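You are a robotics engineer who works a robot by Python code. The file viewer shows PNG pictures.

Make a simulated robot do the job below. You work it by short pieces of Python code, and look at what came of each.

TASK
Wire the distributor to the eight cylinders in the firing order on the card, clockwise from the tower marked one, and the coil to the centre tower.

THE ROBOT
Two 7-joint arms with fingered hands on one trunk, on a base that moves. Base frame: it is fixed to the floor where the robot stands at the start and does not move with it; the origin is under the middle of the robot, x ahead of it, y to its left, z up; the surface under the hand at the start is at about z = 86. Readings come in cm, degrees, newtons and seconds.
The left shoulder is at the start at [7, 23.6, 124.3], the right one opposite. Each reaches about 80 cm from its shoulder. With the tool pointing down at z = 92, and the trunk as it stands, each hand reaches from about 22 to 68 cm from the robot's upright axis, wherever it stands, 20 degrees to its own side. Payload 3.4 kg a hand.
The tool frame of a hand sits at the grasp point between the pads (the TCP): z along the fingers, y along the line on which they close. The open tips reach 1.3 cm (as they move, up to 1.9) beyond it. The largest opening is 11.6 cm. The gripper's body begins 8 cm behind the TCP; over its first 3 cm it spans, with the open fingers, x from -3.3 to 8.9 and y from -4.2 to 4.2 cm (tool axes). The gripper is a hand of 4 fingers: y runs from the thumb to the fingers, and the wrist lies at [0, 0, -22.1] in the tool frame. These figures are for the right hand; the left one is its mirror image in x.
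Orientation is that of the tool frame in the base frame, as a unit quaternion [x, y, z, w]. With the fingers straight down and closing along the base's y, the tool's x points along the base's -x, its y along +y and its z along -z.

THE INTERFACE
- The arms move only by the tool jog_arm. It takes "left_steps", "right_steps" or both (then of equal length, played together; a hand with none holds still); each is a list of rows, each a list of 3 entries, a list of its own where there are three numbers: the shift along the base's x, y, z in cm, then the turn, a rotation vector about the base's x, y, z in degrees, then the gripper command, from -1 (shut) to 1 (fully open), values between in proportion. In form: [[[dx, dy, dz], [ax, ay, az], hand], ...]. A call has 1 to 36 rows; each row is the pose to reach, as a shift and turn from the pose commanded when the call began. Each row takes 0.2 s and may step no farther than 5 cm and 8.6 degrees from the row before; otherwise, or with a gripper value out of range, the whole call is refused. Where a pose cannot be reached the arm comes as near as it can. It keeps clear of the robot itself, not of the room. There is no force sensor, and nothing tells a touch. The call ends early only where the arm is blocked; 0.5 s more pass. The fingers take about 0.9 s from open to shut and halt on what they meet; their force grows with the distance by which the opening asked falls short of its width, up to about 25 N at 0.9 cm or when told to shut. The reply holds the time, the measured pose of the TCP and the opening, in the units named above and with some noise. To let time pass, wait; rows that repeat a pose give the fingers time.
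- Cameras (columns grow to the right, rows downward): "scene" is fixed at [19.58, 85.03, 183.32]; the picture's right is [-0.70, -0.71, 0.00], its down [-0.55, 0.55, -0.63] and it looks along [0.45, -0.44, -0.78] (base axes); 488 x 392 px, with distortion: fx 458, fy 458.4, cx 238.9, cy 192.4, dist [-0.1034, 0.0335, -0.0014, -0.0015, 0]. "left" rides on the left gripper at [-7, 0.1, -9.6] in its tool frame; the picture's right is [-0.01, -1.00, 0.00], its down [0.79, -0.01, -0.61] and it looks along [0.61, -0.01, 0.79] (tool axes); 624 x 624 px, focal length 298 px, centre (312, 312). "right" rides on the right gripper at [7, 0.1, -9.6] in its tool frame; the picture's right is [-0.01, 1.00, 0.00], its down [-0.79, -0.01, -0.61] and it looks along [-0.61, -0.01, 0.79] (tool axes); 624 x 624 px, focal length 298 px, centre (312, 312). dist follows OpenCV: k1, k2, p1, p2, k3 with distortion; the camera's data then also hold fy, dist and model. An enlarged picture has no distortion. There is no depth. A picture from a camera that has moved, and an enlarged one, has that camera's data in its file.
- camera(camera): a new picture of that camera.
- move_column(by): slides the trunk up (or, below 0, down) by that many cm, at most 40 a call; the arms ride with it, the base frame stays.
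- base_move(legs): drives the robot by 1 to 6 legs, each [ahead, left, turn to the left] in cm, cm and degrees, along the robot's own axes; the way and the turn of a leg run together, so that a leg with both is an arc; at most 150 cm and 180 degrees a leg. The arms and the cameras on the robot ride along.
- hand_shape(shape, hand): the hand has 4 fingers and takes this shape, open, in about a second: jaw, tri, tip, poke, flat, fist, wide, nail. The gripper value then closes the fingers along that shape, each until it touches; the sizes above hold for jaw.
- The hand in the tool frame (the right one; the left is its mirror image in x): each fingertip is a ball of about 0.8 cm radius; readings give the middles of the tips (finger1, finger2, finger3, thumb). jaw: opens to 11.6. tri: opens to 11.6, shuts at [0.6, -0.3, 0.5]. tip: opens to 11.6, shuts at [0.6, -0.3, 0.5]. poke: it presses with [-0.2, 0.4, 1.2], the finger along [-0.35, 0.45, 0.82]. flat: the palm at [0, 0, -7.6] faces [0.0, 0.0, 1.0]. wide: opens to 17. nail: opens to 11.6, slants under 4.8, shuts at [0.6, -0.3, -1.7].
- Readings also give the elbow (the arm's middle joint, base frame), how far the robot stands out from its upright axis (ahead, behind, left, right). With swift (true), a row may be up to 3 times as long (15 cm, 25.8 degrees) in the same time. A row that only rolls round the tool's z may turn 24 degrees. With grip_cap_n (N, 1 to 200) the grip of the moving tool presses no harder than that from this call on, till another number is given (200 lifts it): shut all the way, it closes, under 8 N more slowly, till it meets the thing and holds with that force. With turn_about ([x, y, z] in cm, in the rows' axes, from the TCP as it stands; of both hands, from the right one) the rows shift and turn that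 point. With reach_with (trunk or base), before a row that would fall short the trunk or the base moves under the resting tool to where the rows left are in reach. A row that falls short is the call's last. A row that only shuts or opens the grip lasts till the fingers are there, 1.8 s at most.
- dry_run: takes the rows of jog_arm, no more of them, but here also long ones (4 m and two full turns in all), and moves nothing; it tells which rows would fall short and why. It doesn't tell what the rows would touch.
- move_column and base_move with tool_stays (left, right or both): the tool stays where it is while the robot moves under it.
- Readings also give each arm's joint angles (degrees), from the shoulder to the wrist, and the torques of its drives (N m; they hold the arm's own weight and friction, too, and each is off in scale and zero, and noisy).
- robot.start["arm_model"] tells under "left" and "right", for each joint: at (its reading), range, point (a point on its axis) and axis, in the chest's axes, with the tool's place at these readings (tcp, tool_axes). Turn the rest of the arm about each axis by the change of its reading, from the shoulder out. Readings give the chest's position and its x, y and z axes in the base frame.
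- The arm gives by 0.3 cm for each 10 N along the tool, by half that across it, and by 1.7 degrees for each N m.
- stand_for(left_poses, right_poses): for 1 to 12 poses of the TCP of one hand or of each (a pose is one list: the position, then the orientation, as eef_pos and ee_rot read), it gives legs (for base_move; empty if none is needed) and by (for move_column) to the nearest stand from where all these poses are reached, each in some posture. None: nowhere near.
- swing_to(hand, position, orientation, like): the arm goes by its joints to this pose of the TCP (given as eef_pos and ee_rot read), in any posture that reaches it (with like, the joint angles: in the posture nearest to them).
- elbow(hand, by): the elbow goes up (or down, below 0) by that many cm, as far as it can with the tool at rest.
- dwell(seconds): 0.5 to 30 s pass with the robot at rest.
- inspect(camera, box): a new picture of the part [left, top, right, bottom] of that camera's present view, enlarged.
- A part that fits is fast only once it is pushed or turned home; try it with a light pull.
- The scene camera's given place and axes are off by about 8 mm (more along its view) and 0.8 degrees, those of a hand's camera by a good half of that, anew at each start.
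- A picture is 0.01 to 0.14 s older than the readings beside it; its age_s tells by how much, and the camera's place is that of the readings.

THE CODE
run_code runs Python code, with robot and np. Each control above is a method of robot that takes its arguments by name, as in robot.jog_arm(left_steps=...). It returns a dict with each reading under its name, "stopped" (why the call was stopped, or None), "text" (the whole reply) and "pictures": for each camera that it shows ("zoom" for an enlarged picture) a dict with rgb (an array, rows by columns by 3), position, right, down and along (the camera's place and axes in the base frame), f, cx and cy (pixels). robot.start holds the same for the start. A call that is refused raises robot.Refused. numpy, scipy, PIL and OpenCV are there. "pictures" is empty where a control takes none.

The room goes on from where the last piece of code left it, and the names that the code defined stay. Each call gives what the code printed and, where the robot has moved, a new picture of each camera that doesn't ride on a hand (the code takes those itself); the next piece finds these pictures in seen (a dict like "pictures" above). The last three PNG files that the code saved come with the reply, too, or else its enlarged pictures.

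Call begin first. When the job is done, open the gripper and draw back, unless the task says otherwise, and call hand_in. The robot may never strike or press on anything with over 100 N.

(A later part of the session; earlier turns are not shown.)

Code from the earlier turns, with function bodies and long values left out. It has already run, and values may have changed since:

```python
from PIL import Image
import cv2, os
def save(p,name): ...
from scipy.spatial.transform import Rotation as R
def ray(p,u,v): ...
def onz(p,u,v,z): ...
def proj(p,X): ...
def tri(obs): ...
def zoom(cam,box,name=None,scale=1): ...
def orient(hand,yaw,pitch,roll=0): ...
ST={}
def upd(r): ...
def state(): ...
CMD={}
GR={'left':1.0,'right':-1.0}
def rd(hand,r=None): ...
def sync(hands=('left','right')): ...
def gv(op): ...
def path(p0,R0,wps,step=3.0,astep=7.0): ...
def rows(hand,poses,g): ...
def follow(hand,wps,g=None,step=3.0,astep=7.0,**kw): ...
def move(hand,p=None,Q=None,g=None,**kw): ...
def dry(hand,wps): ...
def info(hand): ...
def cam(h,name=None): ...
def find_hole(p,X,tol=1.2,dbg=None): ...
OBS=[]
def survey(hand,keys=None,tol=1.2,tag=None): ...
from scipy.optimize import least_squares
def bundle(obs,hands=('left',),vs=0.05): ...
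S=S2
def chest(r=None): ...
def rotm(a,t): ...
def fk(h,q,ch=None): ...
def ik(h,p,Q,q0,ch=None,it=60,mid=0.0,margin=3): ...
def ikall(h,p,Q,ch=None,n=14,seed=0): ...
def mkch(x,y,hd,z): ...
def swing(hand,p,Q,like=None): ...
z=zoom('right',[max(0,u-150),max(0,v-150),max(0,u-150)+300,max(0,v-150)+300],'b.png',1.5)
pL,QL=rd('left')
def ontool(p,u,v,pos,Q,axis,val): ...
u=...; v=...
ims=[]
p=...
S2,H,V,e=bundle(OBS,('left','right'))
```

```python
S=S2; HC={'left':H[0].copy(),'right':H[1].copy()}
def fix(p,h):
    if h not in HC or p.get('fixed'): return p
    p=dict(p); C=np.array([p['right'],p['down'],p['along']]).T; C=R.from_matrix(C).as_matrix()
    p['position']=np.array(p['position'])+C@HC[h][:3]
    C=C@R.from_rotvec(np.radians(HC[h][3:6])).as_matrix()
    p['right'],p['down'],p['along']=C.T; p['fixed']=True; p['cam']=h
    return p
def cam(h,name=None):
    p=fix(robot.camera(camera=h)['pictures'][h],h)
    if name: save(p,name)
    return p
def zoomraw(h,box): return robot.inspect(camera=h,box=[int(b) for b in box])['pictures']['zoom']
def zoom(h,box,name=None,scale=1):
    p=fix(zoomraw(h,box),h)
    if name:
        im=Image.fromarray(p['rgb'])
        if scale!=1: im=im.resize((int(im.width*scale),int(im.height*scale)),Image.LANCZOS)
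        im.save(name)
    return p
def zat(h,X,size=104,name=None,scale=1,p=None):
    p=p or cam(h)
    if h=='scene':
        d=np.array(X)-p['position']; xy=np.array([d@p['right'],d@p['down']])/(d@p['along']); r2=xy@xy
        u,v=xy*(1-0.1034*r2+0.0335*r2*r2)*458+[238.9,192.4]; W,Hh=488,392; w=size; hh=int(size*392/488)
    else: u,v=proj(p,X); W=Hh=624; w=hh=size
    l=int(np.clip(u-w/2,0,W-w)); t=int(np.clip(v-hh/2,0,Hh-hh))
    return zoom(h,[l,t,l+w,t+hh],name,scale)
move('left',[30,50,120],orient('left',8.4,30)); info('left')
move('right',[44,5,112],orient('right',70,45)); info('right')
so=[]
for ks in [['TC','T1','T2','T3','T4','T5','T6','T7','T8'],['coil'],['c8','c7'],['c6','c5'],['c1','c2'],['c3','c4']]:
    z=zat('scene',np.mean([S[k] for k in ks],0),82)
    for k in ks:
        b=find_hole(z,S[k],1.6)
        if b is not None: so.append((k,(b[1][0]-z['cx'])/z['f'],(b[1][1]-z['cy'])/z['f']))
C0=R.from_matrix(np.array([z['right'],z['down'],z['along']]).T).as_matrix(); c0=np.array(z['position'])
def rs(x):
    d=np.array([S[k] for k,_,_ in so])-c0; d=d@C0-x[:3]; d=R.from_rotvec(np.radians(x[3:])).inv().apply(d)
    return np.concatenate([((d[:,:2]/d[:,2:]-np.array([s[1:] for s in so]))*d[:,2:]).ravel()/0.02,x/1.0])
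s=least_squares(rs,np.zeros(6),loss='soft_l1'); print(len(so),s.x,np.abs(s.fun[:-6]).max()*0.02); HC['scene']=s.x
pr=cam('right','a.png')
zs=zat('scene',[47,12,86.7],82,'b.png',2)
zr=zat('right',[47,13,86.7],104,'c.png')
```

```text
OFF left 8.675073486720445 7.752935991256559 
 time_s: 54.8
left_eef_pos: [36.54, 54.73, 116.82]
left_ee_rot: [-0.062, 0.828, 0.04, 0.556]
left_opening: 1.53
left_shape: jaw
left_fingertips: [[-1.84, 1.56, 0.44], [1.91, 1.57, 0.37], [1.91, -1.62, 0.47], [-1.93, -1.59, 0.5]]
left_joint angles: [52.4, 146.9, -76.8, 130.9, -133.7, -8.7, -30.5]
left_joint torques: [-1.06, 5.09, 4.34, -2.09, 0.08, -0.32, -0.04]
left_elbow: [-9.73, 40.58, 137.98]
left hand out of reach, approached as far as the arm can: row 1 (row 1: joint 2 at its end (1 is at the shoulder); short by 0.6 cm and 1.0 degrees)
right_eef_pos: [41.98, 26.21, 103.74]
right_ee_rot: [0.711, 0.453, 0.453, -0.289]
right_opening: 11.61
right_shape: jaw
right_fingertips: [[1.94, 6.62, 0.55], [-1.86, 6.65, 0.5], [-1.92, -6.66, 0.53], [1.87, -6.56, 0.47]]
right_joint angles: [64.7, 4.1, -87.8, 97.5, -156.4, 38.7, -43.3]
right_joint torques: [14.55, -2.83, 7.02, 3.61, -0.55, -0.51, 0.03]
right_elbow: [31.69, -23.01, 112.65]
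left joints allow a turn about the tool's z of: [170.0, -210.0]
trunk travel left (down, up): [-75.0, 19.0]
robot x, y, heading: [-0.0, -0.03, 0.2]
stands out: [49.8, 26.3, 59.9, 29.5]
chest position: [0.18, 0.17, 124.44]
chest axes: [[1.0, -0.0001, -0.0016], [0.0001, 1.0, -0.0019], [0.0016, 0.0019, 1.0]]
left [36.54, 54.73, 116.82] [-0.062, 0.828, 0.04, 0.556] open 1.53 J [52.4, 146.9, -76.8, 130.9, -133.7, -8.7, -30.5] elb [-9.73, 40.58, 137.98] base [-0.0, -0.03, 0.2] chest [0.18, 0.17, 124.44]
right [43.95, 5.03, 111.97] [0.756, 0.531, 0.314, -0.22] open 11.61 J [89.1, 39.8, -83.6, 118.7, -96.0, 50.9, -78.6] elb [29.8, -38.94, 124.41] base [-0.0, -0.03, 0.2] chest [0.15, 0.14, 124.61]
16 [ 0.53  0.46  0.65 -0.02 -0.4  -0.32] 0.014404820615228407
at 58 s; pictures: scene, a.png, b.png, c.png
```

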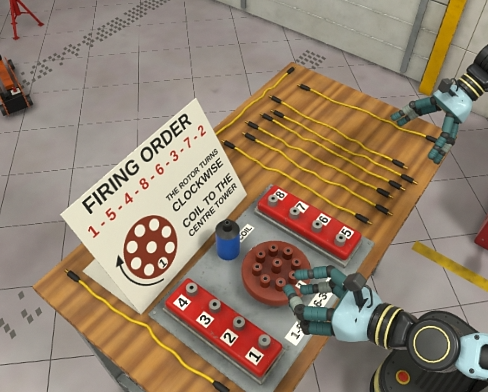

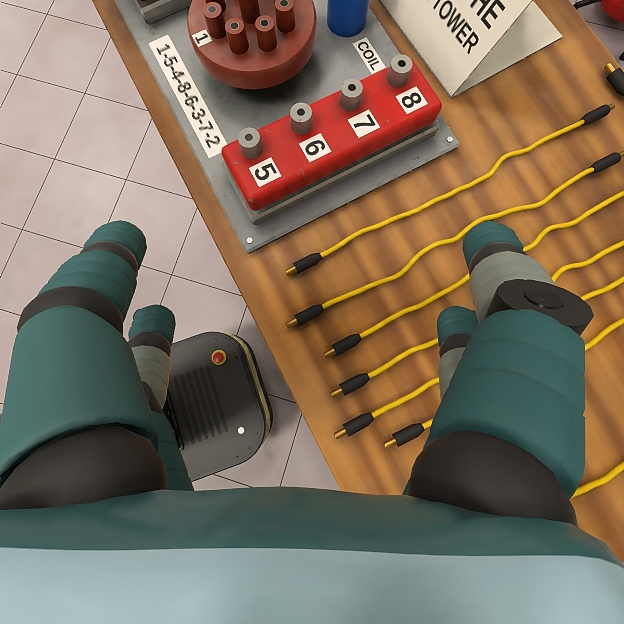

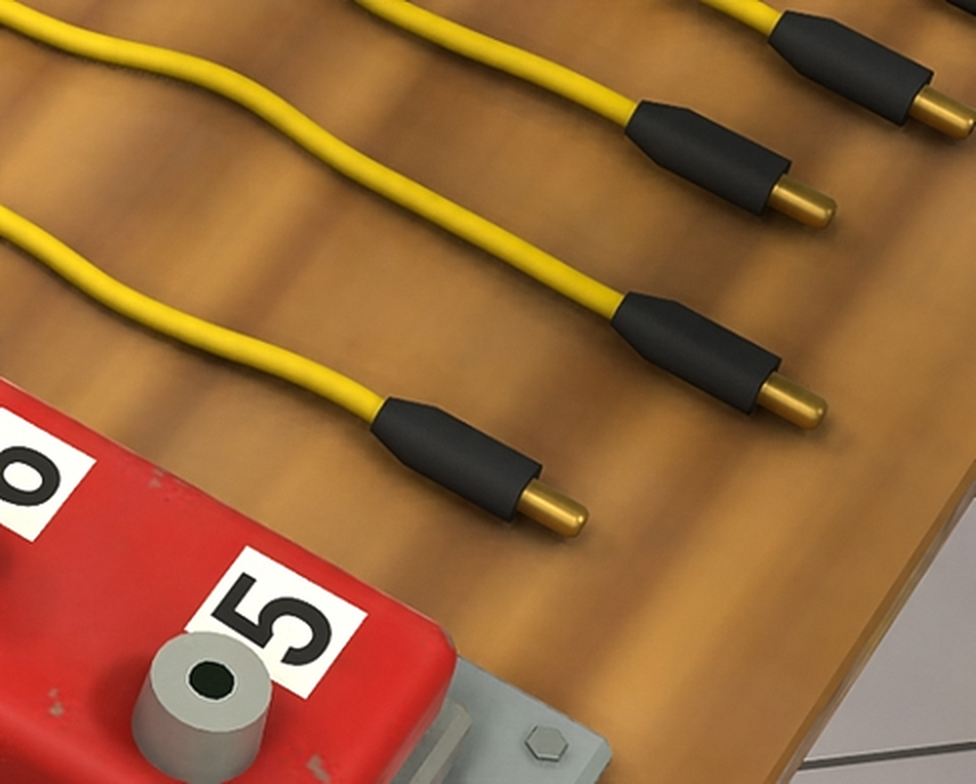

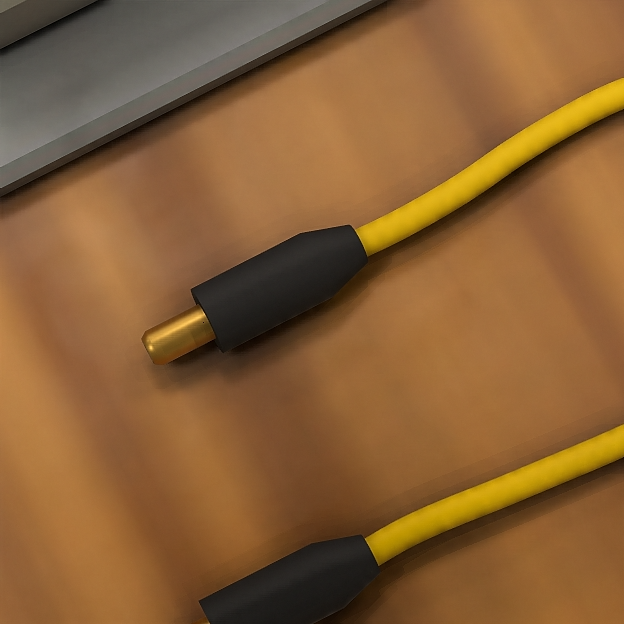

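```python
from scipy.spatial import ConvexHull
from scipy.ndimage import map_coordinates
DIM=dict(R=0.75,Lc=2.6,Lb=3.6,r2=0.42,rp=0.38,Lp=1.5)
def projn(p,X):
    d=X-p['position']; z=d@p['along']
    return np.stack([p['cx']+p['f']*(d@p['right'])/z,p['cy']+p['f']*(d@p['down'])/z],-1)
def basis(a):
    e=np.cross(a,[0.31,0.77,0.55]); e/=np.linalg.norm(e); return e,np.cross(a,e)
TH=np.linspace(0,2*np.pi,48,endpoint=False)
def rings(F,a,spec):
    e1,e2=basis(a); c=np.cos(TH)[:,None]*e1+np.sin(TH)[:,None]*e2
    return np.concatenate([F+s*a+r*c for s,r in spec])
def specs(D): return dict(boot=[(0,D['R']),(-D['Lc'],D['R']),(-D['Lb'],D['r2'])],pin=[(0,D['rp']),(D['Lp']-0.13,D['rp']),(D['Lp'],D['rp']-0.12)])
def outline(p,F,a,spec,ds):
    P=projn(p,rings(F,a,spec)); hv=ConvexHull(P).vertices; out=[]; acc=0
    for i,j in zip(hv,np.roll(hv,-1)):
        d=P[j]-P[i]; L=np.linalg.norm(d)
        if L<1e-6: continue
        n=np.array([d[1],-d[0]])/L
        while acc<L: out.append((i,j,acc/L,n[0],n[1])); acc+=ds
        acc-=L
    o=np.array(out); return o[:,0].astype(int),o[:,1].astype(int),o[:,2:3],o[:,3:],P[hv]
def feats(p):
    if 'dark' not in p:
        im=cv2.GaussianBlur(p['rgb'].astype(np.float32),(0,0),1.2); mx=im.max(2); mn=im.min(2); r,g,b=im[...,0],im[...,1],im[...,2]
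        p['im']=im
        p['dark']=(np.clip((100-mx)/25,0,1)*np.clip((24-(mx-mn))/10,0,1)*np.clip((r-g+12)/6,0,1))
        p['teal']=np.clip((g-r-6)/6,0,1)
        p['gold']=np.clip((g/(r+1)-0.52)/0.08,0,1)*np.clip((0.68-b/(r+1))/0.1,0,1)*np.clip((r-g-2)/5,0,1)
    return p
def samp(img,Q): return map_coordinates(img,[Q[...,1]-0.5,Q[...,0]-0.5],order=1,mode='nearest')
def fitplug(ps,F,a,zfix=None,dims=False,pin=False,wins=(0.6,0.35,0.15,0.08),prior=(2,0.6),name=None):
    D=dict(DIM); F=np.array(F,float); a=np.array(a,float); a/=np.linalg.norm(a); F0,a0=F.copy(),a.copy()
    for w in wins:
        M=[]
        for p in ps:
            feats(p); sc=p['f']/((F-p['position'])@p['along']); sp=specs(D); Hh,W=p['dark'].shape
            for part in (['boot','pin'] if pin else ['boot']):
                i,j,t,n,hull=outline(p,F,a,sp[part],0.08*sc); P=projn(p,rings(F,a,sp[part])); X=P[i]*(1-t)+P[j]*t
                st=max(0.5,w*sc/40); k=max(2,int(round(max(0.05*sc,2.5)/st))); s=np.arange(-int(w*sc/st)-k,int(w*sc/st)+k+1)*st
                Q=X[:,None]+s[None,:,None]*n[:,None]
                f=samp(p['dark' if part=='boot' else 'gold'],Q); tl=samp(p['teal'],Q); dk=samp(p['dark'],Q)
                col=np.stack([samp(p['im'][...,c],Q) for c in range(3)],-1)
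                gr=np.linalg.norm(col[:,k+1:len(s)-k+1]-col[:,k-1:len(s)-k-1],axis=-1)
                sco=(f[:,:-2*k]-f[:,2*k:])*(1-tl[:,2*k:])
                if part=='pin': sco=sco*(1-dk[:,2*k:])
                sc2=np.where(sco>0.55,gr*(1-0.3*np.abs(s[k:-k])/(w*sc)),0); b=sc2.argmax(1); ok=sc2.max(1)>0
                Y=X+s[k:-k][b][:,None]*n; ok&=(Y[:,0]>3)&(Y[:,0]<W-3)&(Y[:,1]>3)&(Y[:,1]<Hh-3)
                M.append((p,part,i[ok],j[ok],t[ok],n[ok],Y[ok],sc,len(ok)))
        e1,e2=basis(a)
        def unp(x):
            aa=a+x[3]*e1+x[4]*e2; DD=dict(D)
            if dims:
                for kk,v in zip(dims,x[5:]): DD[kk]=D[kk]+v
            return F+x[:3],aa/np.linalg.norm(aa),DD
        def res(x):
            FF,aa,DD=unp(x); sp=specs(DD); o=[]
            for p,part,i,j,t,n,Y,sc,_ in M:
                P=projn(p,rings(FF,aa,sp[part])); o.append((((P[i]*(1-t)+P[j]*t)-Y)*n).sum(1)/sc/max(0.025,w/5))
            o+= [(FF-F0)/prior[0],(aa-a0)/prior[1],x[5:]/0.3]
            if zfix is not None: o.append([(FF[2]-zfix)/0.003,aa[2]/0.003])
            return np.concatenate(o)
        s=least_squares(res,np.zeros(5+(len(dims) if dims else 0)),loss='cauchy' if zfix is None else 'soft_l1'); F,a,D=unp(s.x)
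    q=[(m[1][0],len(m[2]),m[8]) for m in M]
    if name: over(ps,F,a,name,D,[m for m in M])
    if dims: print(D)
    return F,a,q
def over(ps,F,a,name,D=None,M=(),marks=()):
    ims=[]
    for p in ps:
        im=p['rgb'].copy()
        for part,spc in specs(D or DIM).items():
            hull=outline(p,F,a,spc,5)[4]; cv2.polylines(im,[((hull-0.5)*16).astype(np.int32)],True,(0,255,0),1,cv2.LINE_AA,4)
        for m in M:
            if m[0] is p:
                for y in m[6]: cv2.circle(im,(int(y[0]),int(y[1])),1,(255,0,255),-1)
        for X in marks:
            c=rings(np.array(X),np.array([0,0,1.]),[(0,0.45)]); cv2.polylines(im,[((projn(p,c)-0.5)*16).astype(np.int32)],True,(0,255,255),1,cv2.LINE_AA,4)
        if im.shape[0]!=624: im=cv2.resize(im,(int(im.shape[1]*624/im.shape[0]),624),interpolation=cv2.INTER_CUBIC)
        ims.append(im)
    Image.fromarray(np.hstack(ims)).save(name)
F,e=tri([(zs,525/2,492/2),(zr,208,320)]); B,e2=tri([(zs,379/2,412/2),(zr,360,241)]); print(F,e,B,e2,np.linalg.norm(F-B))
F,a,q=fitplug([zs,zr],F,F-B,dims=['R','Lc','Lb','r2'],name='a.png'); print(F,a,q)
T,e=tri([(zs,582/2,521/2),(zr,151,348)]); print('tip',T,e,(T-F)@a)
```

```text
[44.85 13.62 86.79] [np.float64(0.027694846640316816), np.float64(0.027694846640299465)] [48.44 14.16 86.8 ] [np.float64(0.0357561560011238), np.float64(0.03575615600110325)] 3.6245823903355525
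{'R': np.float64(0.7561295774921728), 'Lc': np.float64(2.510342606352559), 'Lb': np.float64(3.5396368239885074), 'r2': np.float64(0.4432725293912359), 'rp': 0.38, 'Lp': 1.5}
[44.91 13.63 86.7 ] [-0.99 -0.14 -0.01] [('b', 121, 122), ('b', 118, 120)]
tip [43.51 13.43 86.86] [np.float64(0.04431839484913119), np.float64(0.04431839484911966)] 1.4079626123452655
at 58 s; pictures: a.png
```

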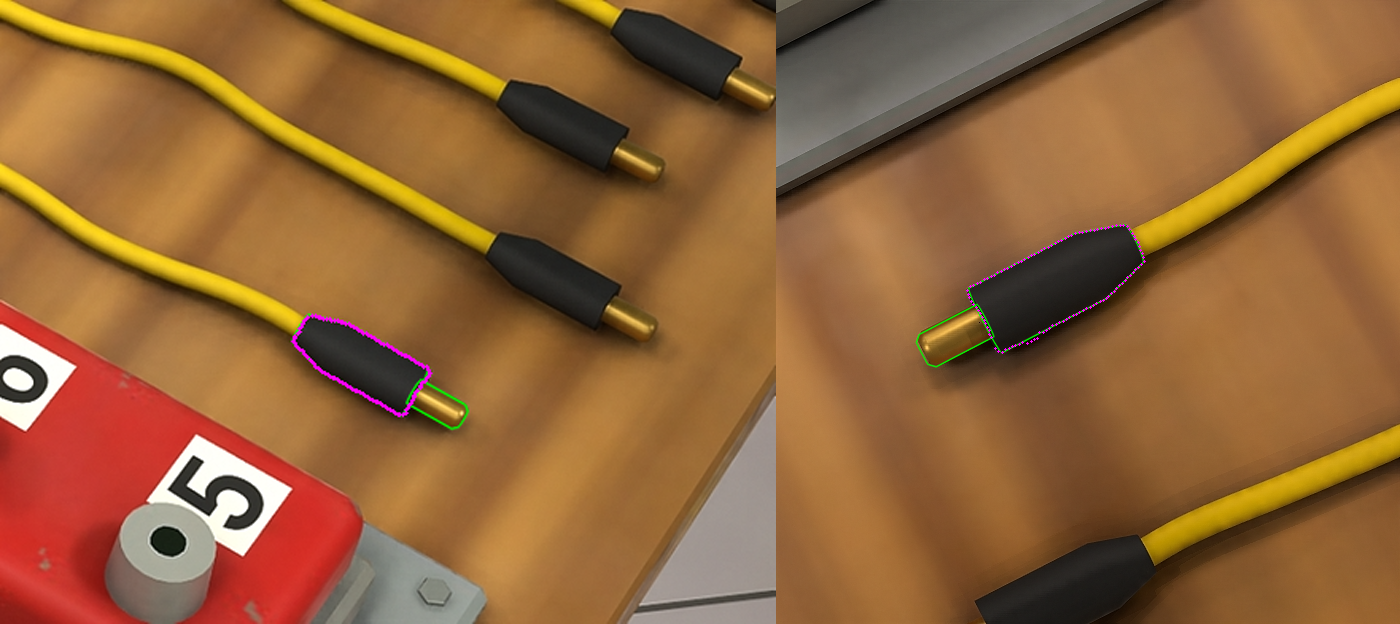

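```python
DIM.update(R=0.75,Lc=2.5,Lb=3.52,r2=0.44,rp=0.39,Lp=1.48)
ZP=86.75
move('right',[46,-16,104],orient('right',85,20)); info('right')
def pickpose(h,F,a,sB=1.9,phi=0,dz=0.08):
    yaw=np.degrees(np.arctan2(-a[1],-a[0])); Q=orient(h,yaw,90+phi)
    Bt=np.array([1.9 if h=='left' else -1.9,0,0.45])
    Bw=np.array(F)-sB*np.array(a); Bw[2]=86.8+dz+3.8*np.sin(np.radians(max(phi,0)))
    return Bw-Q.apply(Bt),Q
F1,a1=F.copy(),a.copy()
P,Q=pickpose('left',F1,a1)
print([(int(o[0]),o[1].round().astype(int).tolist(),o[2].round().astype(int).tolist()) for o in ikall('left',P+[0,0,12],Q,n=12)[:3]])
move('left',[45,42,112]); info('left')
print(dry('left',[([48,30,110],orient('left',8,60)),(P+[0,0,12],Q),(P,Q)]))
```

```text
right [46.02, -15.81, 103.88] [0.604, 0.553, 0.423, -0.388] open 11.61 J [33.6, 65.9, -44.5, 100.6, -42.0, 58.7, -172.6] elb [15.97, -47.76, 114.76] base [-0.0, -0.03, 0.2] chest [-0.0, 0.11, 124.4]
[(31, [92, 38, -98, 95, -89, 83, -24], [30, 38, 125]), (7, [60, 31, -56, 95, 65, -108, 151], [29, 36, 113])]
left [44.77, 42.09, 112.11] [-0.063, 0.828, 0.041, 0.556] open 1.53 J [86.9, 120.4, -96.9, 144.0, -157.5, 34.8, -20.8] elb [-4.25, 48.49, 124.67] base [-0.0, -0.03, 0.2] chest [0.17, 0.01, 124.26]
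left hand would fall short: row 1 (row 1: joint 4 at its end (1 is at the shoulder); short by 11.8 cm and 35.0 degrees; another posture of the arm reaches the last pose; with reach_with the robot looks for a place from which the rows are in reach)
left fingertips at the last pose, as now bent (base frame): [[50.2, 16.1, 86.9], [46.4, 15.6, 86.9], [46.9, 12.4, 86.8], [50.7, 13.0, 86.8]]
at 62 s; pictures: scene
```

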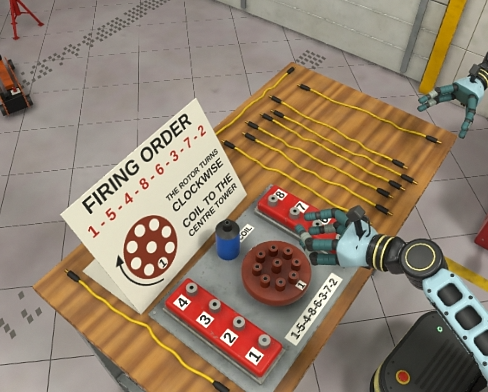

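```python
swing('left',P+[0,0,20],Q,like=[92,38,-98,95,-89,83,-24])
def settle(hand,p=None,Q=None,tol=0.06,n=3,g=None,**kw):
    # closed loop on the readings
    p=np.array(p if p is not None else CMD[hand][0],float); Q=Q if Q is not None else CMD[hand][1]
    if not move(hand,p,Q,g,**kw): return False
    for i in range(n):
        r1=ST['r']; r2=upd(robot.dwell(seconds=0.5))
        pm=(rd(hand,r1)[0]+rd(hand,r2)[0])/2; Qm=rd(hand,r2)[1]
        CMD[hand]=(pm,Qm)
        e=p-pm
        if np.linalg.norm(e)<tol*1.5 and np.degrees((Q*Qm.inv()).magnitude())<0.5: break
        move(hand,p,Q)
    return True
move('left',P+[0,0,7],Q,g=gv(3.0)); info('left')
for i in range(5):
    r=upd(robot.dwell(seconds=0.5)); print(r['left_eef_pos'],r['left_ee_rot'])
print(CMD['left'][0])
zl=zat('left',F1-1.5*a1,130); zr=zat('right',F1-1.5*a1,104)
F,a,q=fitplug([zl],F1,a1,zfix=ZP); print(F,a,q)
F,a,q=fitplug([zl,zr],F1,a1,name='a.png'); print(F,a,q)
cam('left','b.png');cam('right','c.png');
```

```text
left [48.71, 14.18, 107.23] [-0.072, 0.997, 0.0, 0.0] open 1.53 J [96.9, 38.7, -90.4, 96.7, -84.3, 93.1, -23.7] elb [30.04, 38.42, 127.75] base [-0.0, -0.03, 0.2] chest [0.22, -0.03, 124.88]
left [48.61, 14.36, 94.41] [-0.072, 0.997, 0.0, 0.0] open 3.03 J [84.4, 38.0, -97.0, 95.2, -95.4, 80.0, -23.8] elb [30.11, 38.21, 122.15] base [-0.0, -0.03, 0.2] chest [0.23, -0.03, 124.88]
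[48.68, 14.33, 94.35] [-0.072, 0.997, 0.0, 0.0]
[48.68, 14.33, 94.35] [-0.072, 0.997, 0.0, 0.0]
[48.68, 14.33, 94.35] [-0.072, 0.997, 0.0, 0.0]
[48.68, 14.33, 94.35] [-0.072, 0.997, 0.0, 0.0]
[48.68, 14.33, 94.35] [-0.072, 0.997, 0.0, 0.0]
[48.67 14.18 94.33]
[44.92 13.58 86.75] [-0.99 -0.14  0.  ] [('b', 112, 123)]
[44.87 13.58 86.74] [-0.99 -0.15 -0.01] [('b', 112, 122), ('b', 92, 121)]
at 70 s; pictures: scene, a.png, b.png, c.png
```

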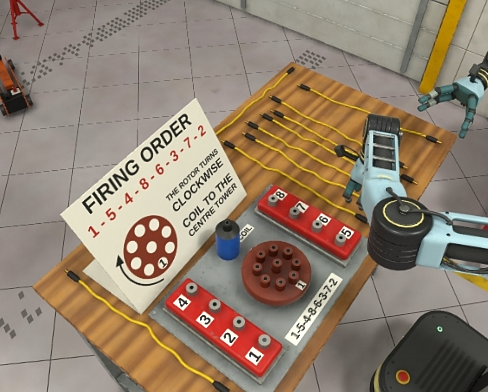

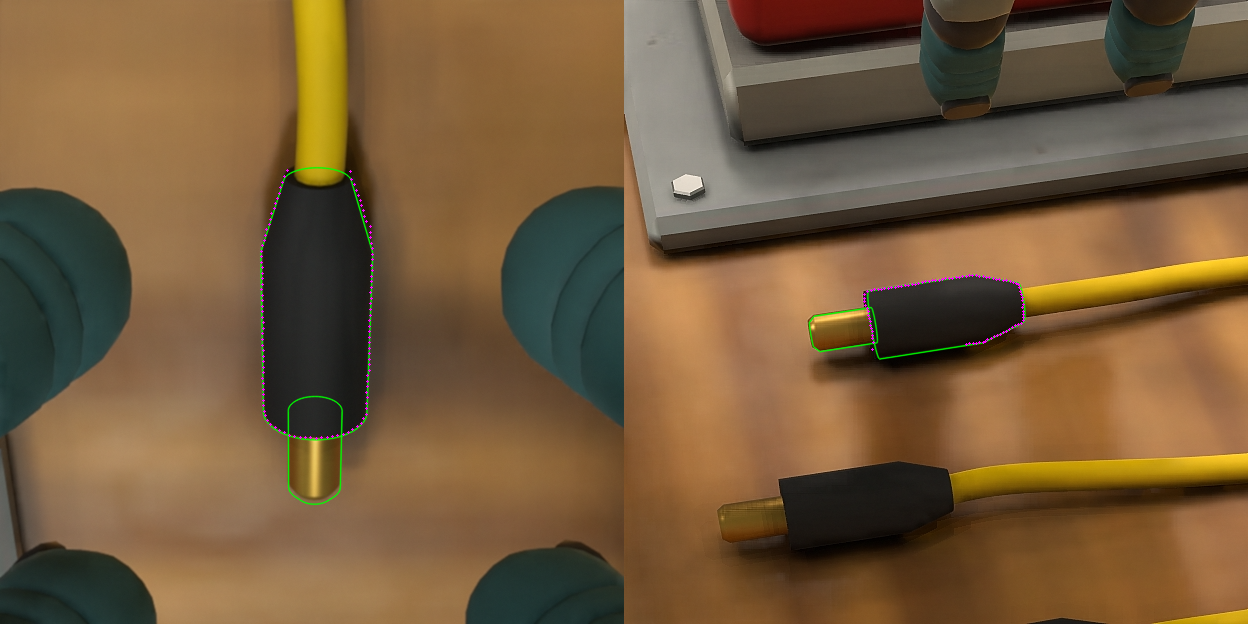

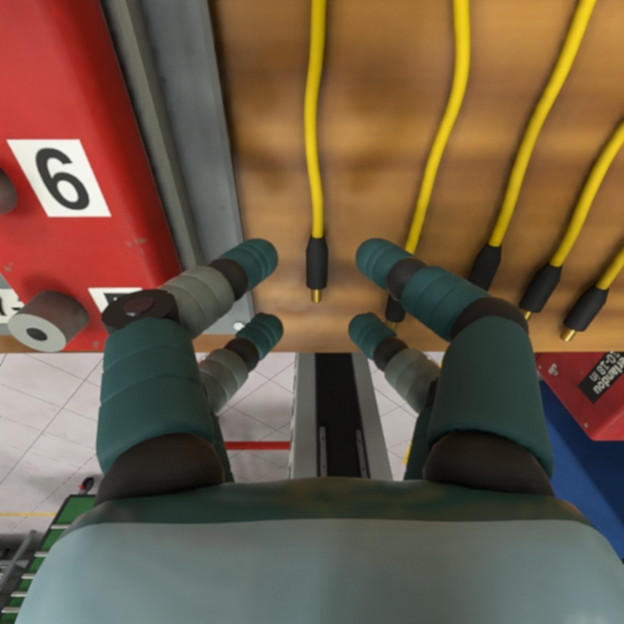

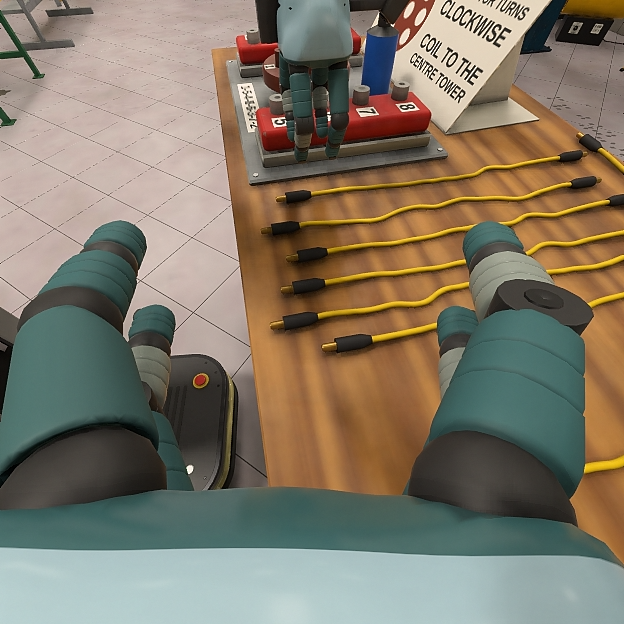

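```python
DIM['Lp']=1.4
def goto(hand,p,Q=None,g=None,tol=0.1,n=2,**kw):
    Q=Q if Q is not None else CMD[hand][1]; p=np.array(p,float)
    if not move(hand,p,Q,g,**kw): return False
    for i in range(n):
        pm,Qm=rd(hand); e=p-pm
        if np.linalg.norm(e)<tol and np.degrees((Q*Qm.inv()).magnitude())<0.5: break
        CMD[hand]=(pm,Qm)
        if not move(hand,p,Q): return False
    return True
def grip(hand,op,**kw):
    GR[hand]=gv(op) if op>0 else -1.0
    return upd(robot.jog_arm(**{hand+'_steps':[[[0,0,0],[0,0,0],GR[hand]]]},**kw))
F1,a1=np.array([44.9,13.58,ZP]),np.array([-0.99,-0.143,0]); a1/=np.linalg.norm(a1)
P,Q=pickpose('left',F1,a1,sB=1.9,dz=0.08)
goto('left',P+[0,0,1.5],Q); info('left')
move('left',P,Q,step=0.5); info('left'); print(P)
zr=zat('right',F1-2.5*a1+[0,0,1],104); zl=zat('left',F1-2.5*a1,250)
grip('left',0.9); info('left'); print(ST['r']['left_fingertips'])
zr2=zat('right',F1-2.5*a1+[0,0,1],104); zl2=zat('left',F1-2.5*a1,250)
def tile(ps,name,cols=2):
    ims=[p['rgb'] if isinstance(p,dict) else p for p in ps]
    ims=[cv2.resize(i,(int(i.shape[1]*624/i.shape[0]),624),interpolation=cv2.INTER_CUBIC) if i.shape[0]!=624 else i for i in ims]
    rws=[np.hstack(ims[i:i+cols]) for i in range(0,len(ims),cols)]; W=max(r.shape[1] for r in rws)
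    Image.fromarray(np.vstack([np.pad(r,((0,0),(0,W-r.shape[1]),(0,0))) for r in rws])).save(name)
tile([zr,zl,zr2,zl2],'a.png')
```

```text
left [48.63, 14.16, 88.94] [-0.07, 0.998, 0.0, 0.0] open 3.03 J [79.0, 35.7, -99.5, 91.2, -99.6, 74.4, -24.2] elb [30.31, 37.45, 119.63] base [-0.0, -0.03, 0.2] chest [0.21, -0.03, 124.88]
left [48.71, 14.19, 87.47] [-0.07, 0.998, -0.001, -0.001] open 3.03 J [77.6, 34.8, -100.0, 89.4, -100.5, 72.9, -24.7] elb [30.52, 36.89, 119.19] base [-0.0, -0.03, 0.2] chest [0.22, -0.03, 124.88]
[48.66 14.12 87.33]
left [48.7, 14.17, 87.47] [-0.07, 0.998, -0.001, -0.001] open 1.07 J [77.6, 34.8, -100.0, 89.4, -100.5, 72.9, -24.7] elb [30.52, 36.89, 119.19] base [-0.0, -0.03, 0.2] chest [0.22, -0.03, 124.88]
[[-1.95, 0.89, 0.3], [1.88, 1.35, 0.43], [1.9, -1.17, 0.43], [-1.81, -0.93, 0.21]]
at 75 s; pictures: scene, a.png
```

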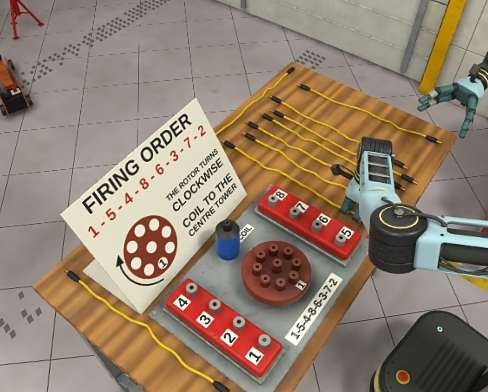

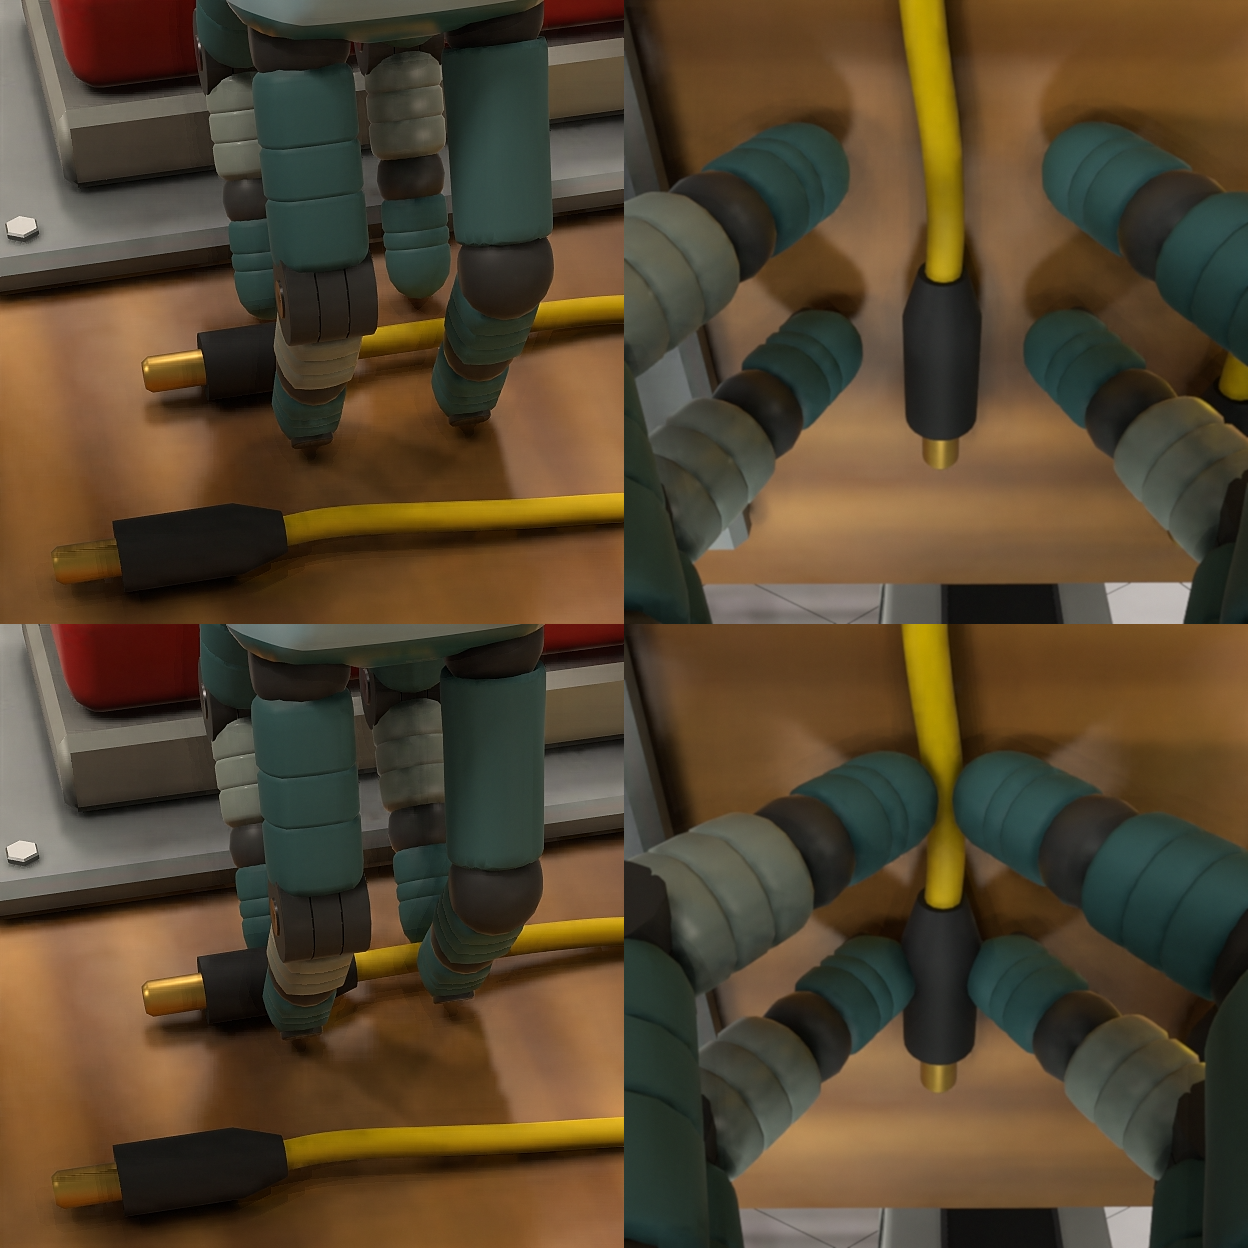

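```python
def totool(h,F,a):
    p,Q=rd(h); return Q.inv().apply(F-p),Q.inv().apply(a)
def toworld(h,Ft,at):
    p,Q=rd(h); return p+Q.apply(Ft),Q.apply(at)
F,a,q=fitplug([zl2,zr2],F1,a1,pin=False); print(F,a,q); Ft,at=totool('left',F,a); print(Ft,at)
move('left',P+[0,0,2],step=0.7); move('left',P+[1,0,8],step=1.5); info('left'); print(ST['r']['left_fingertips'])
F,a=toworld('left',Ft,at)
zr=zat('right',F-2.5*a+[0,0,1],104); zl=zat('left',F-2.5*a,250)
F,a,q=fitplug([zl,zr],F,a,name='a.png'); print(F,a,q); print(totool('left',F,a))
tile([zat('right',[60,15,92],330),zat('scene',[65,15,92],170)],'b.png')
```

```text
[44.83 13.52 86.8 ] [-0.99 -0.13 -0.01] [('b', 66, 116), ('b', 50, 121)]
[ 3.92 -0.1   0.67] [1.   0.01 0.01]
left [49.64, 14.23, 95.41] [-0.07, 0.998, -0.001, -0.001] open 0.92 J [85.6, 36.7, -96.8, 92.8, -94.0, 80.7, -25.2] elb [30.7, 37.94, 122.83] base [-0.0, -0.03, 0.2] chest [0.35, -0.1, 124.73]
[[-1.94, 1.24, 0.45], [1.85, 1.3, 0.54], [1.96, -1.31, 0.53], [-1.79, -1.3, 0.53]]
[45.78 13.6  94.98] [-0.97 -0.14  0.19] [('b', 66, 121), ('b', 67, 122)]
(array([ 3.91, -0.08,  0.44]), array([ 0.98, -0.  , -0.19]))
at 78 s; pictures: scene, a.png, b.png
```

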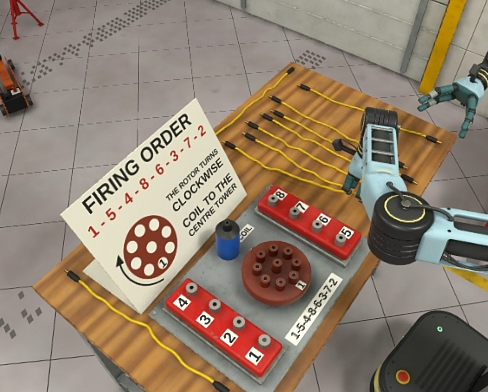

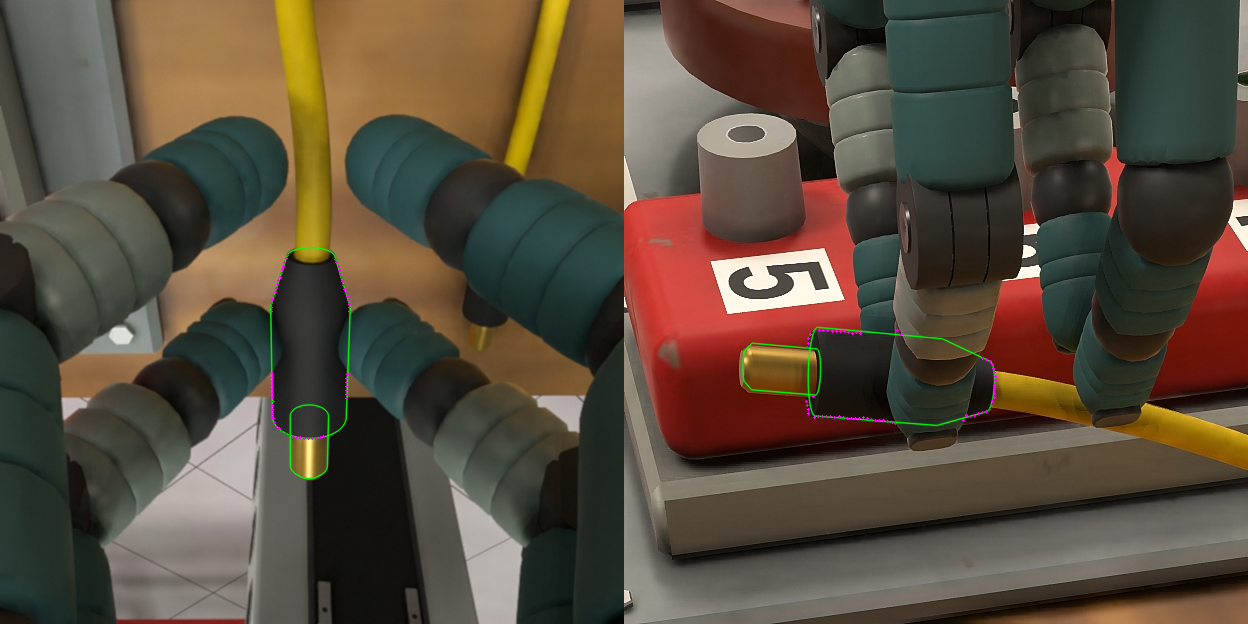

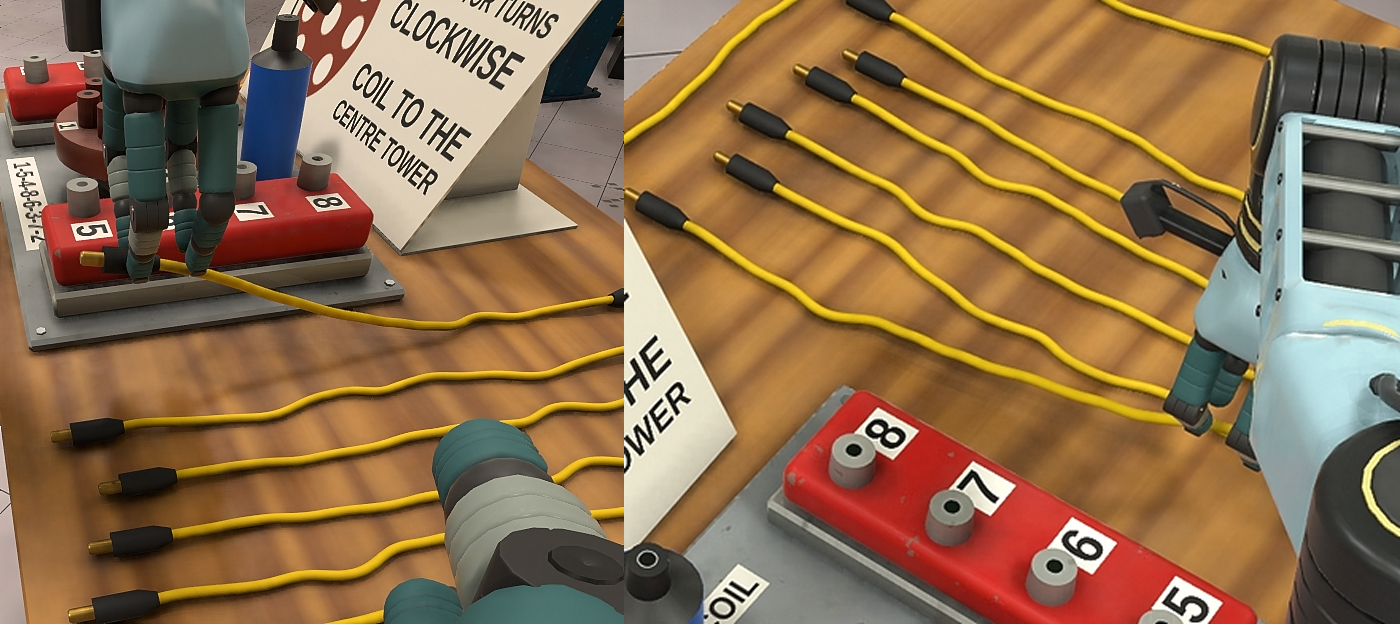

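```python
HELD={}
def meas(h='left',others=('right',),name='a.png',pin=False,size=200,marks=(),wins=(0.6,0.35,0.15,0.08),prior=(2,0.6),quiet=False):
    F,a=toworld(h,*HELD[h])
    ps=[zat(h,F-1.0*a,size)]+[zat(o,F-1.0*a,104 if o!='scene' else 82) for o in others]
    F,a,q=fitplug(ps,F,a,pin=pin,wins=wins,prior=prior)
    HELD[h]=totool(h,F,a); Ft,at=HELD[h]
    if name: over(ps,F,a,name,marks=marks)
    if not quiet: print('F',F,'a',a,'tool',Ft,'phi %.1f side %.1f'%(np.degrees(np.arctan2(at[2],abs(at[0]))),np.degrees(np.arcsin(at[1]))),q)
    ST['ps']=ps
    return F,a
HELD['left']=totool('left',F,a)
upd(robot.dwell(seconds=3)); meas(); print(ST['r']['left_fingertips'])
grip('left',0); print(ST['r']['left_opening'],ST['r']['left_fingertips']); meas()
upd(robot.dwell(seconds=2)); print(ST['r']['left_opening'],ST['r']['left_fingertips'])
move('left',P+[3,0,16],step=1.5); print(ST['r']['left_opening'],ST['r']['left_fingertips']); meas()
upd(robot.dwell(seconds=3)); meas()
tile([zat('right',[60,15,96],330),zat('scene',[65,15,92],170)],'b.png')
```

```text
F [45.73 13.57 95.04] a [-0.94 -0.13  0.32] tool [ 3.96 -0.12  0.39] phi -18.4 side -0.2 [('b', 65, 122), ('b', 53, 121)]
[[-1.94, 1.24, 0.45], [1.85, 1.3, 0.54], [1.96, -1.31, 0.53], [-1.79, -1.3, 0.53]]
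0.29 [[-1.88, 0.52, 0.25], [1.87, 1.05, 0.5], [1.94, -1.01, 0.36], [-1.93, -0.38, 0.34]]
F [45.7  13.61 95.11] a [-0.9  -0.13  0.41] tool [ 3.99 -0.07  0.32] phi -23.9 side -0.1 [('b', 60, 122), ('b', 61, 121)]
0.23 [[-1.89, 0.64, 0.46], [1.84, 1.22, 0.48], [1.95, -1.24, 0.46], [-1.91, -0.56, 0.41]]
0.23 [[-1.89, 0.64, 0.46], [1.84, 1.22, 0.48], [1.95, -1.24, 0.46], [-1.91, -0.56, 0.41]]
F [ 47.77  13.59 103.2 ] a [-0.92 -0.14  0.38] tool [ 3.84 -0.02  0.37] phi -22.0 side -0.7 [('b', 68, 123), ('b', 82, 127)]
F [ 47.79  13.55 103.21] a [-0.92 -0.14  0.38] tool [ 3.8  -0.    0.37] phi -22.0 side -0.6 [('b', 67, 123), ('b', 79, 127)]
at 89 s; pictures: scene, a.png, b.png
```

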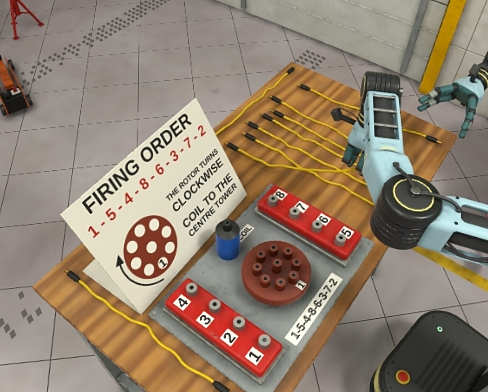

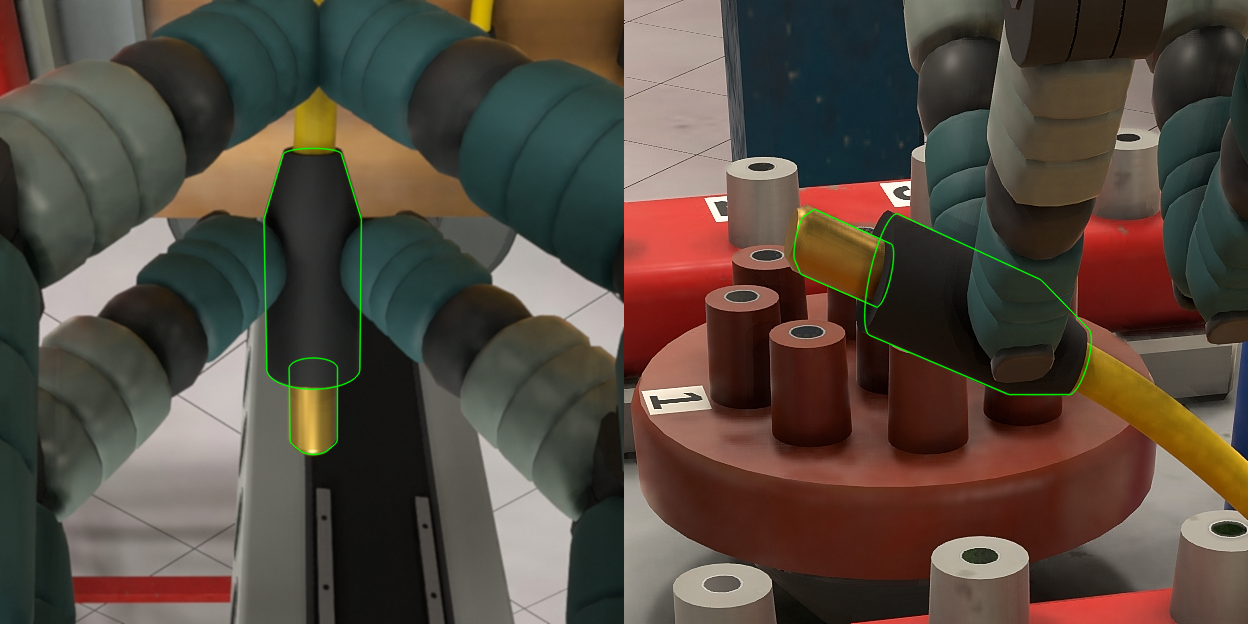

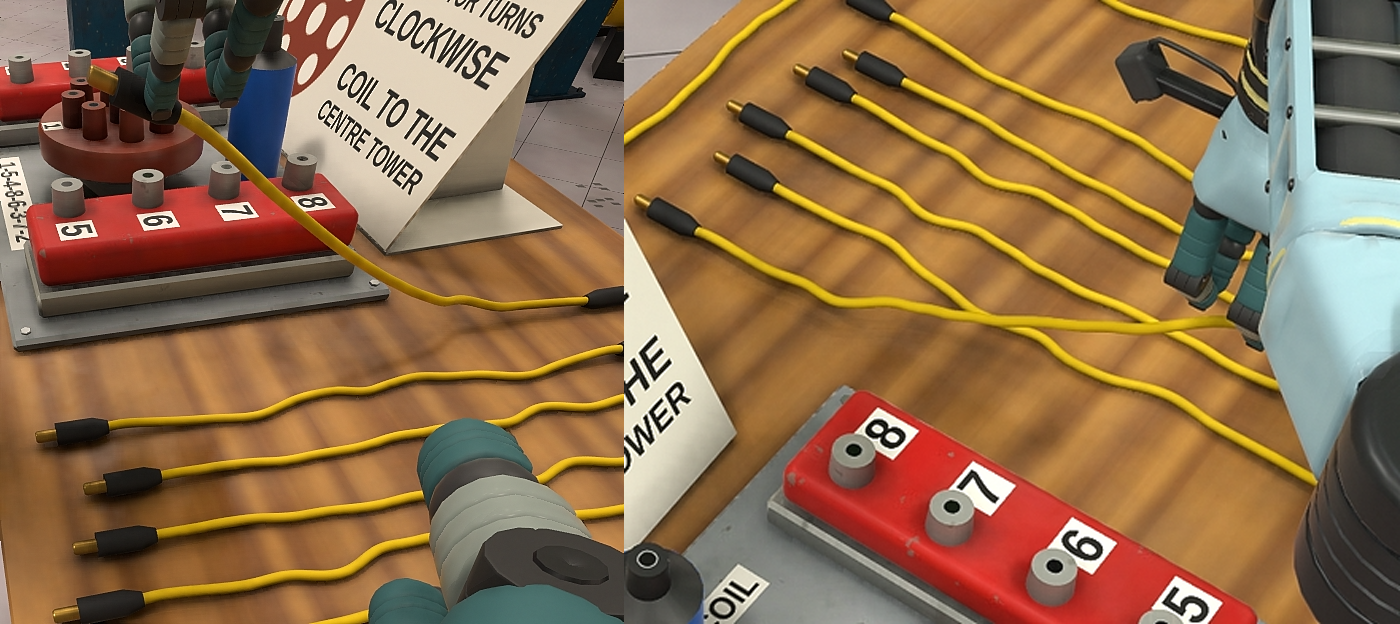

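```python
def Bt(h): return np.array([1.9 if h=='left' else -1.9,0,0.47])
def poseB(h,Bw,yaw,pitch):
    Q=orient(h,yaw,pitch); return np.array(Bw,float)-Q.apply(Bt(h)),Q
yaw=8.2
Bw=np.array([47.0,13.85,89.2])
wp=[poseB('left',Bw,yaw,90+t) for t in (0,10,20,30)]
print(dry('left',wp))
```

```text
every row is in reach
left fingertips at the last pose, as now bent (base frame): [[50.2, 14.9, 87.6], [46.8, 15.1, 89.4], [47.2, 12.7, 89.4], [50.4, 13.8, 87.6]]
at 89 s; pictures: scene
```

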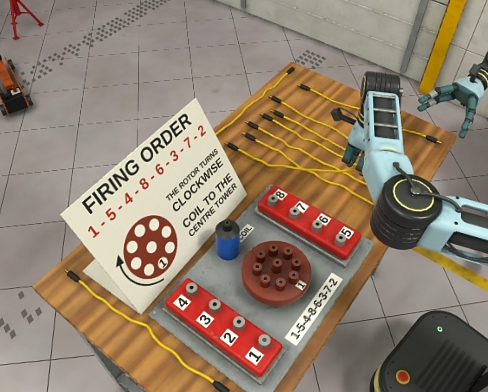

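```python
move('left',*wp[0],step=1.5); info('left'); meas()
grip('left',0.9); print(ST['r']['left_opening'],ST['r']['left_fingertips'])
ims=[]
for w in wp[1:]:
    move('left',*w,astep=3); upd(robot.dwell(seconds=1)); print(ST['r']['left_opening'],ST['r']['left_fingertips'])
    Ft,at=HELD['left']; ph=np.arctan2(at[2],at[0])+np.radians(8); at=np.array([np.cos(ph),0,np.sin(ph)]); HELD['left']=(Bt('left')+[0,0,0.3]+2.0*at,at)
    meas(); ims+=ST['ps']
info('left')
tile(ims[2:],'b.png')
```

```text
left [48.96, 14.23, 90.09] [-0.07, 0.998, -0.001, -0.001] open 0.23 J [81.3, 35.6, -100.3, 91.2, -97.7, 74.8, -24.5] elb [30.38, 37.33, 120.54] base [-0.0, -0.03, 0.2] chest [0.28, 0.03, 124.64]
F [45.03 13.59 89.53] a [-0.93 -0.13  0.33] tool [ 3.98 -0.09  0.56] phi -19.3 side 0.2 [('b', 78, 122), ('b', 81, 119)]
0.75 [[-1.88, 1.23, 0.53], [1.84, 1.22, 0.48], [1.89, -1.2, 0.4], [-1.92, -1.17, 0.43]]
0.8 [[-1.81, 1.23, 0.47], [1.84, 1.22, 0.48], [1.89, -1.2, 0.4], [-1.92, -1.17, 0.43]]
F [44.68 14.64 89.26] a [-0.92  0.24  0.31] tool [3.95 1.05 1.14] phi -9.5 side 21.4 [('b', 24, 121), ('b', 31, 123)]
0.8 [[-1.81, 1.23, 0.47], [1.84, 1.22, 0.48], [1.89, -1.2, 0.4], [-1.92, -1.17, 0.43]]
F [44.98 14.05 90.07] a [-0.82  0.05  0.57] tool [3.98 0.51 0.67] phi -15.5 side 9.7 [('b', 21, 122), ('b', 35, 121)]
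0.81 [[-1.81, 1.23, 0.47], [1.84, 1.22, 0.48], [1.89, -1.2, 0.4], [-1.92, -1.17, 0.43]]
F [46.13 12.3  89.91] a [-0.52 -0.65  0.55] tool [ 3.23 -1.44  0.63] phi -11.8 side -34.6 [('b', 18, 123), ('b', 32, 90)]
left [49.0, 14.18, 88.84] [-0.071, 0.964, -0.02, -0.257] open 0.81 J [74.8, 15.6, -95.4, 44.9, -75.5, 96.5, -52.8] elb [33.17, 28.16, 117.28] base [-0.0, -0.03, 0.2] chest [0.31, 0.0, 124.63]
at 99 s; pictures: scene, a.png, b.png
```

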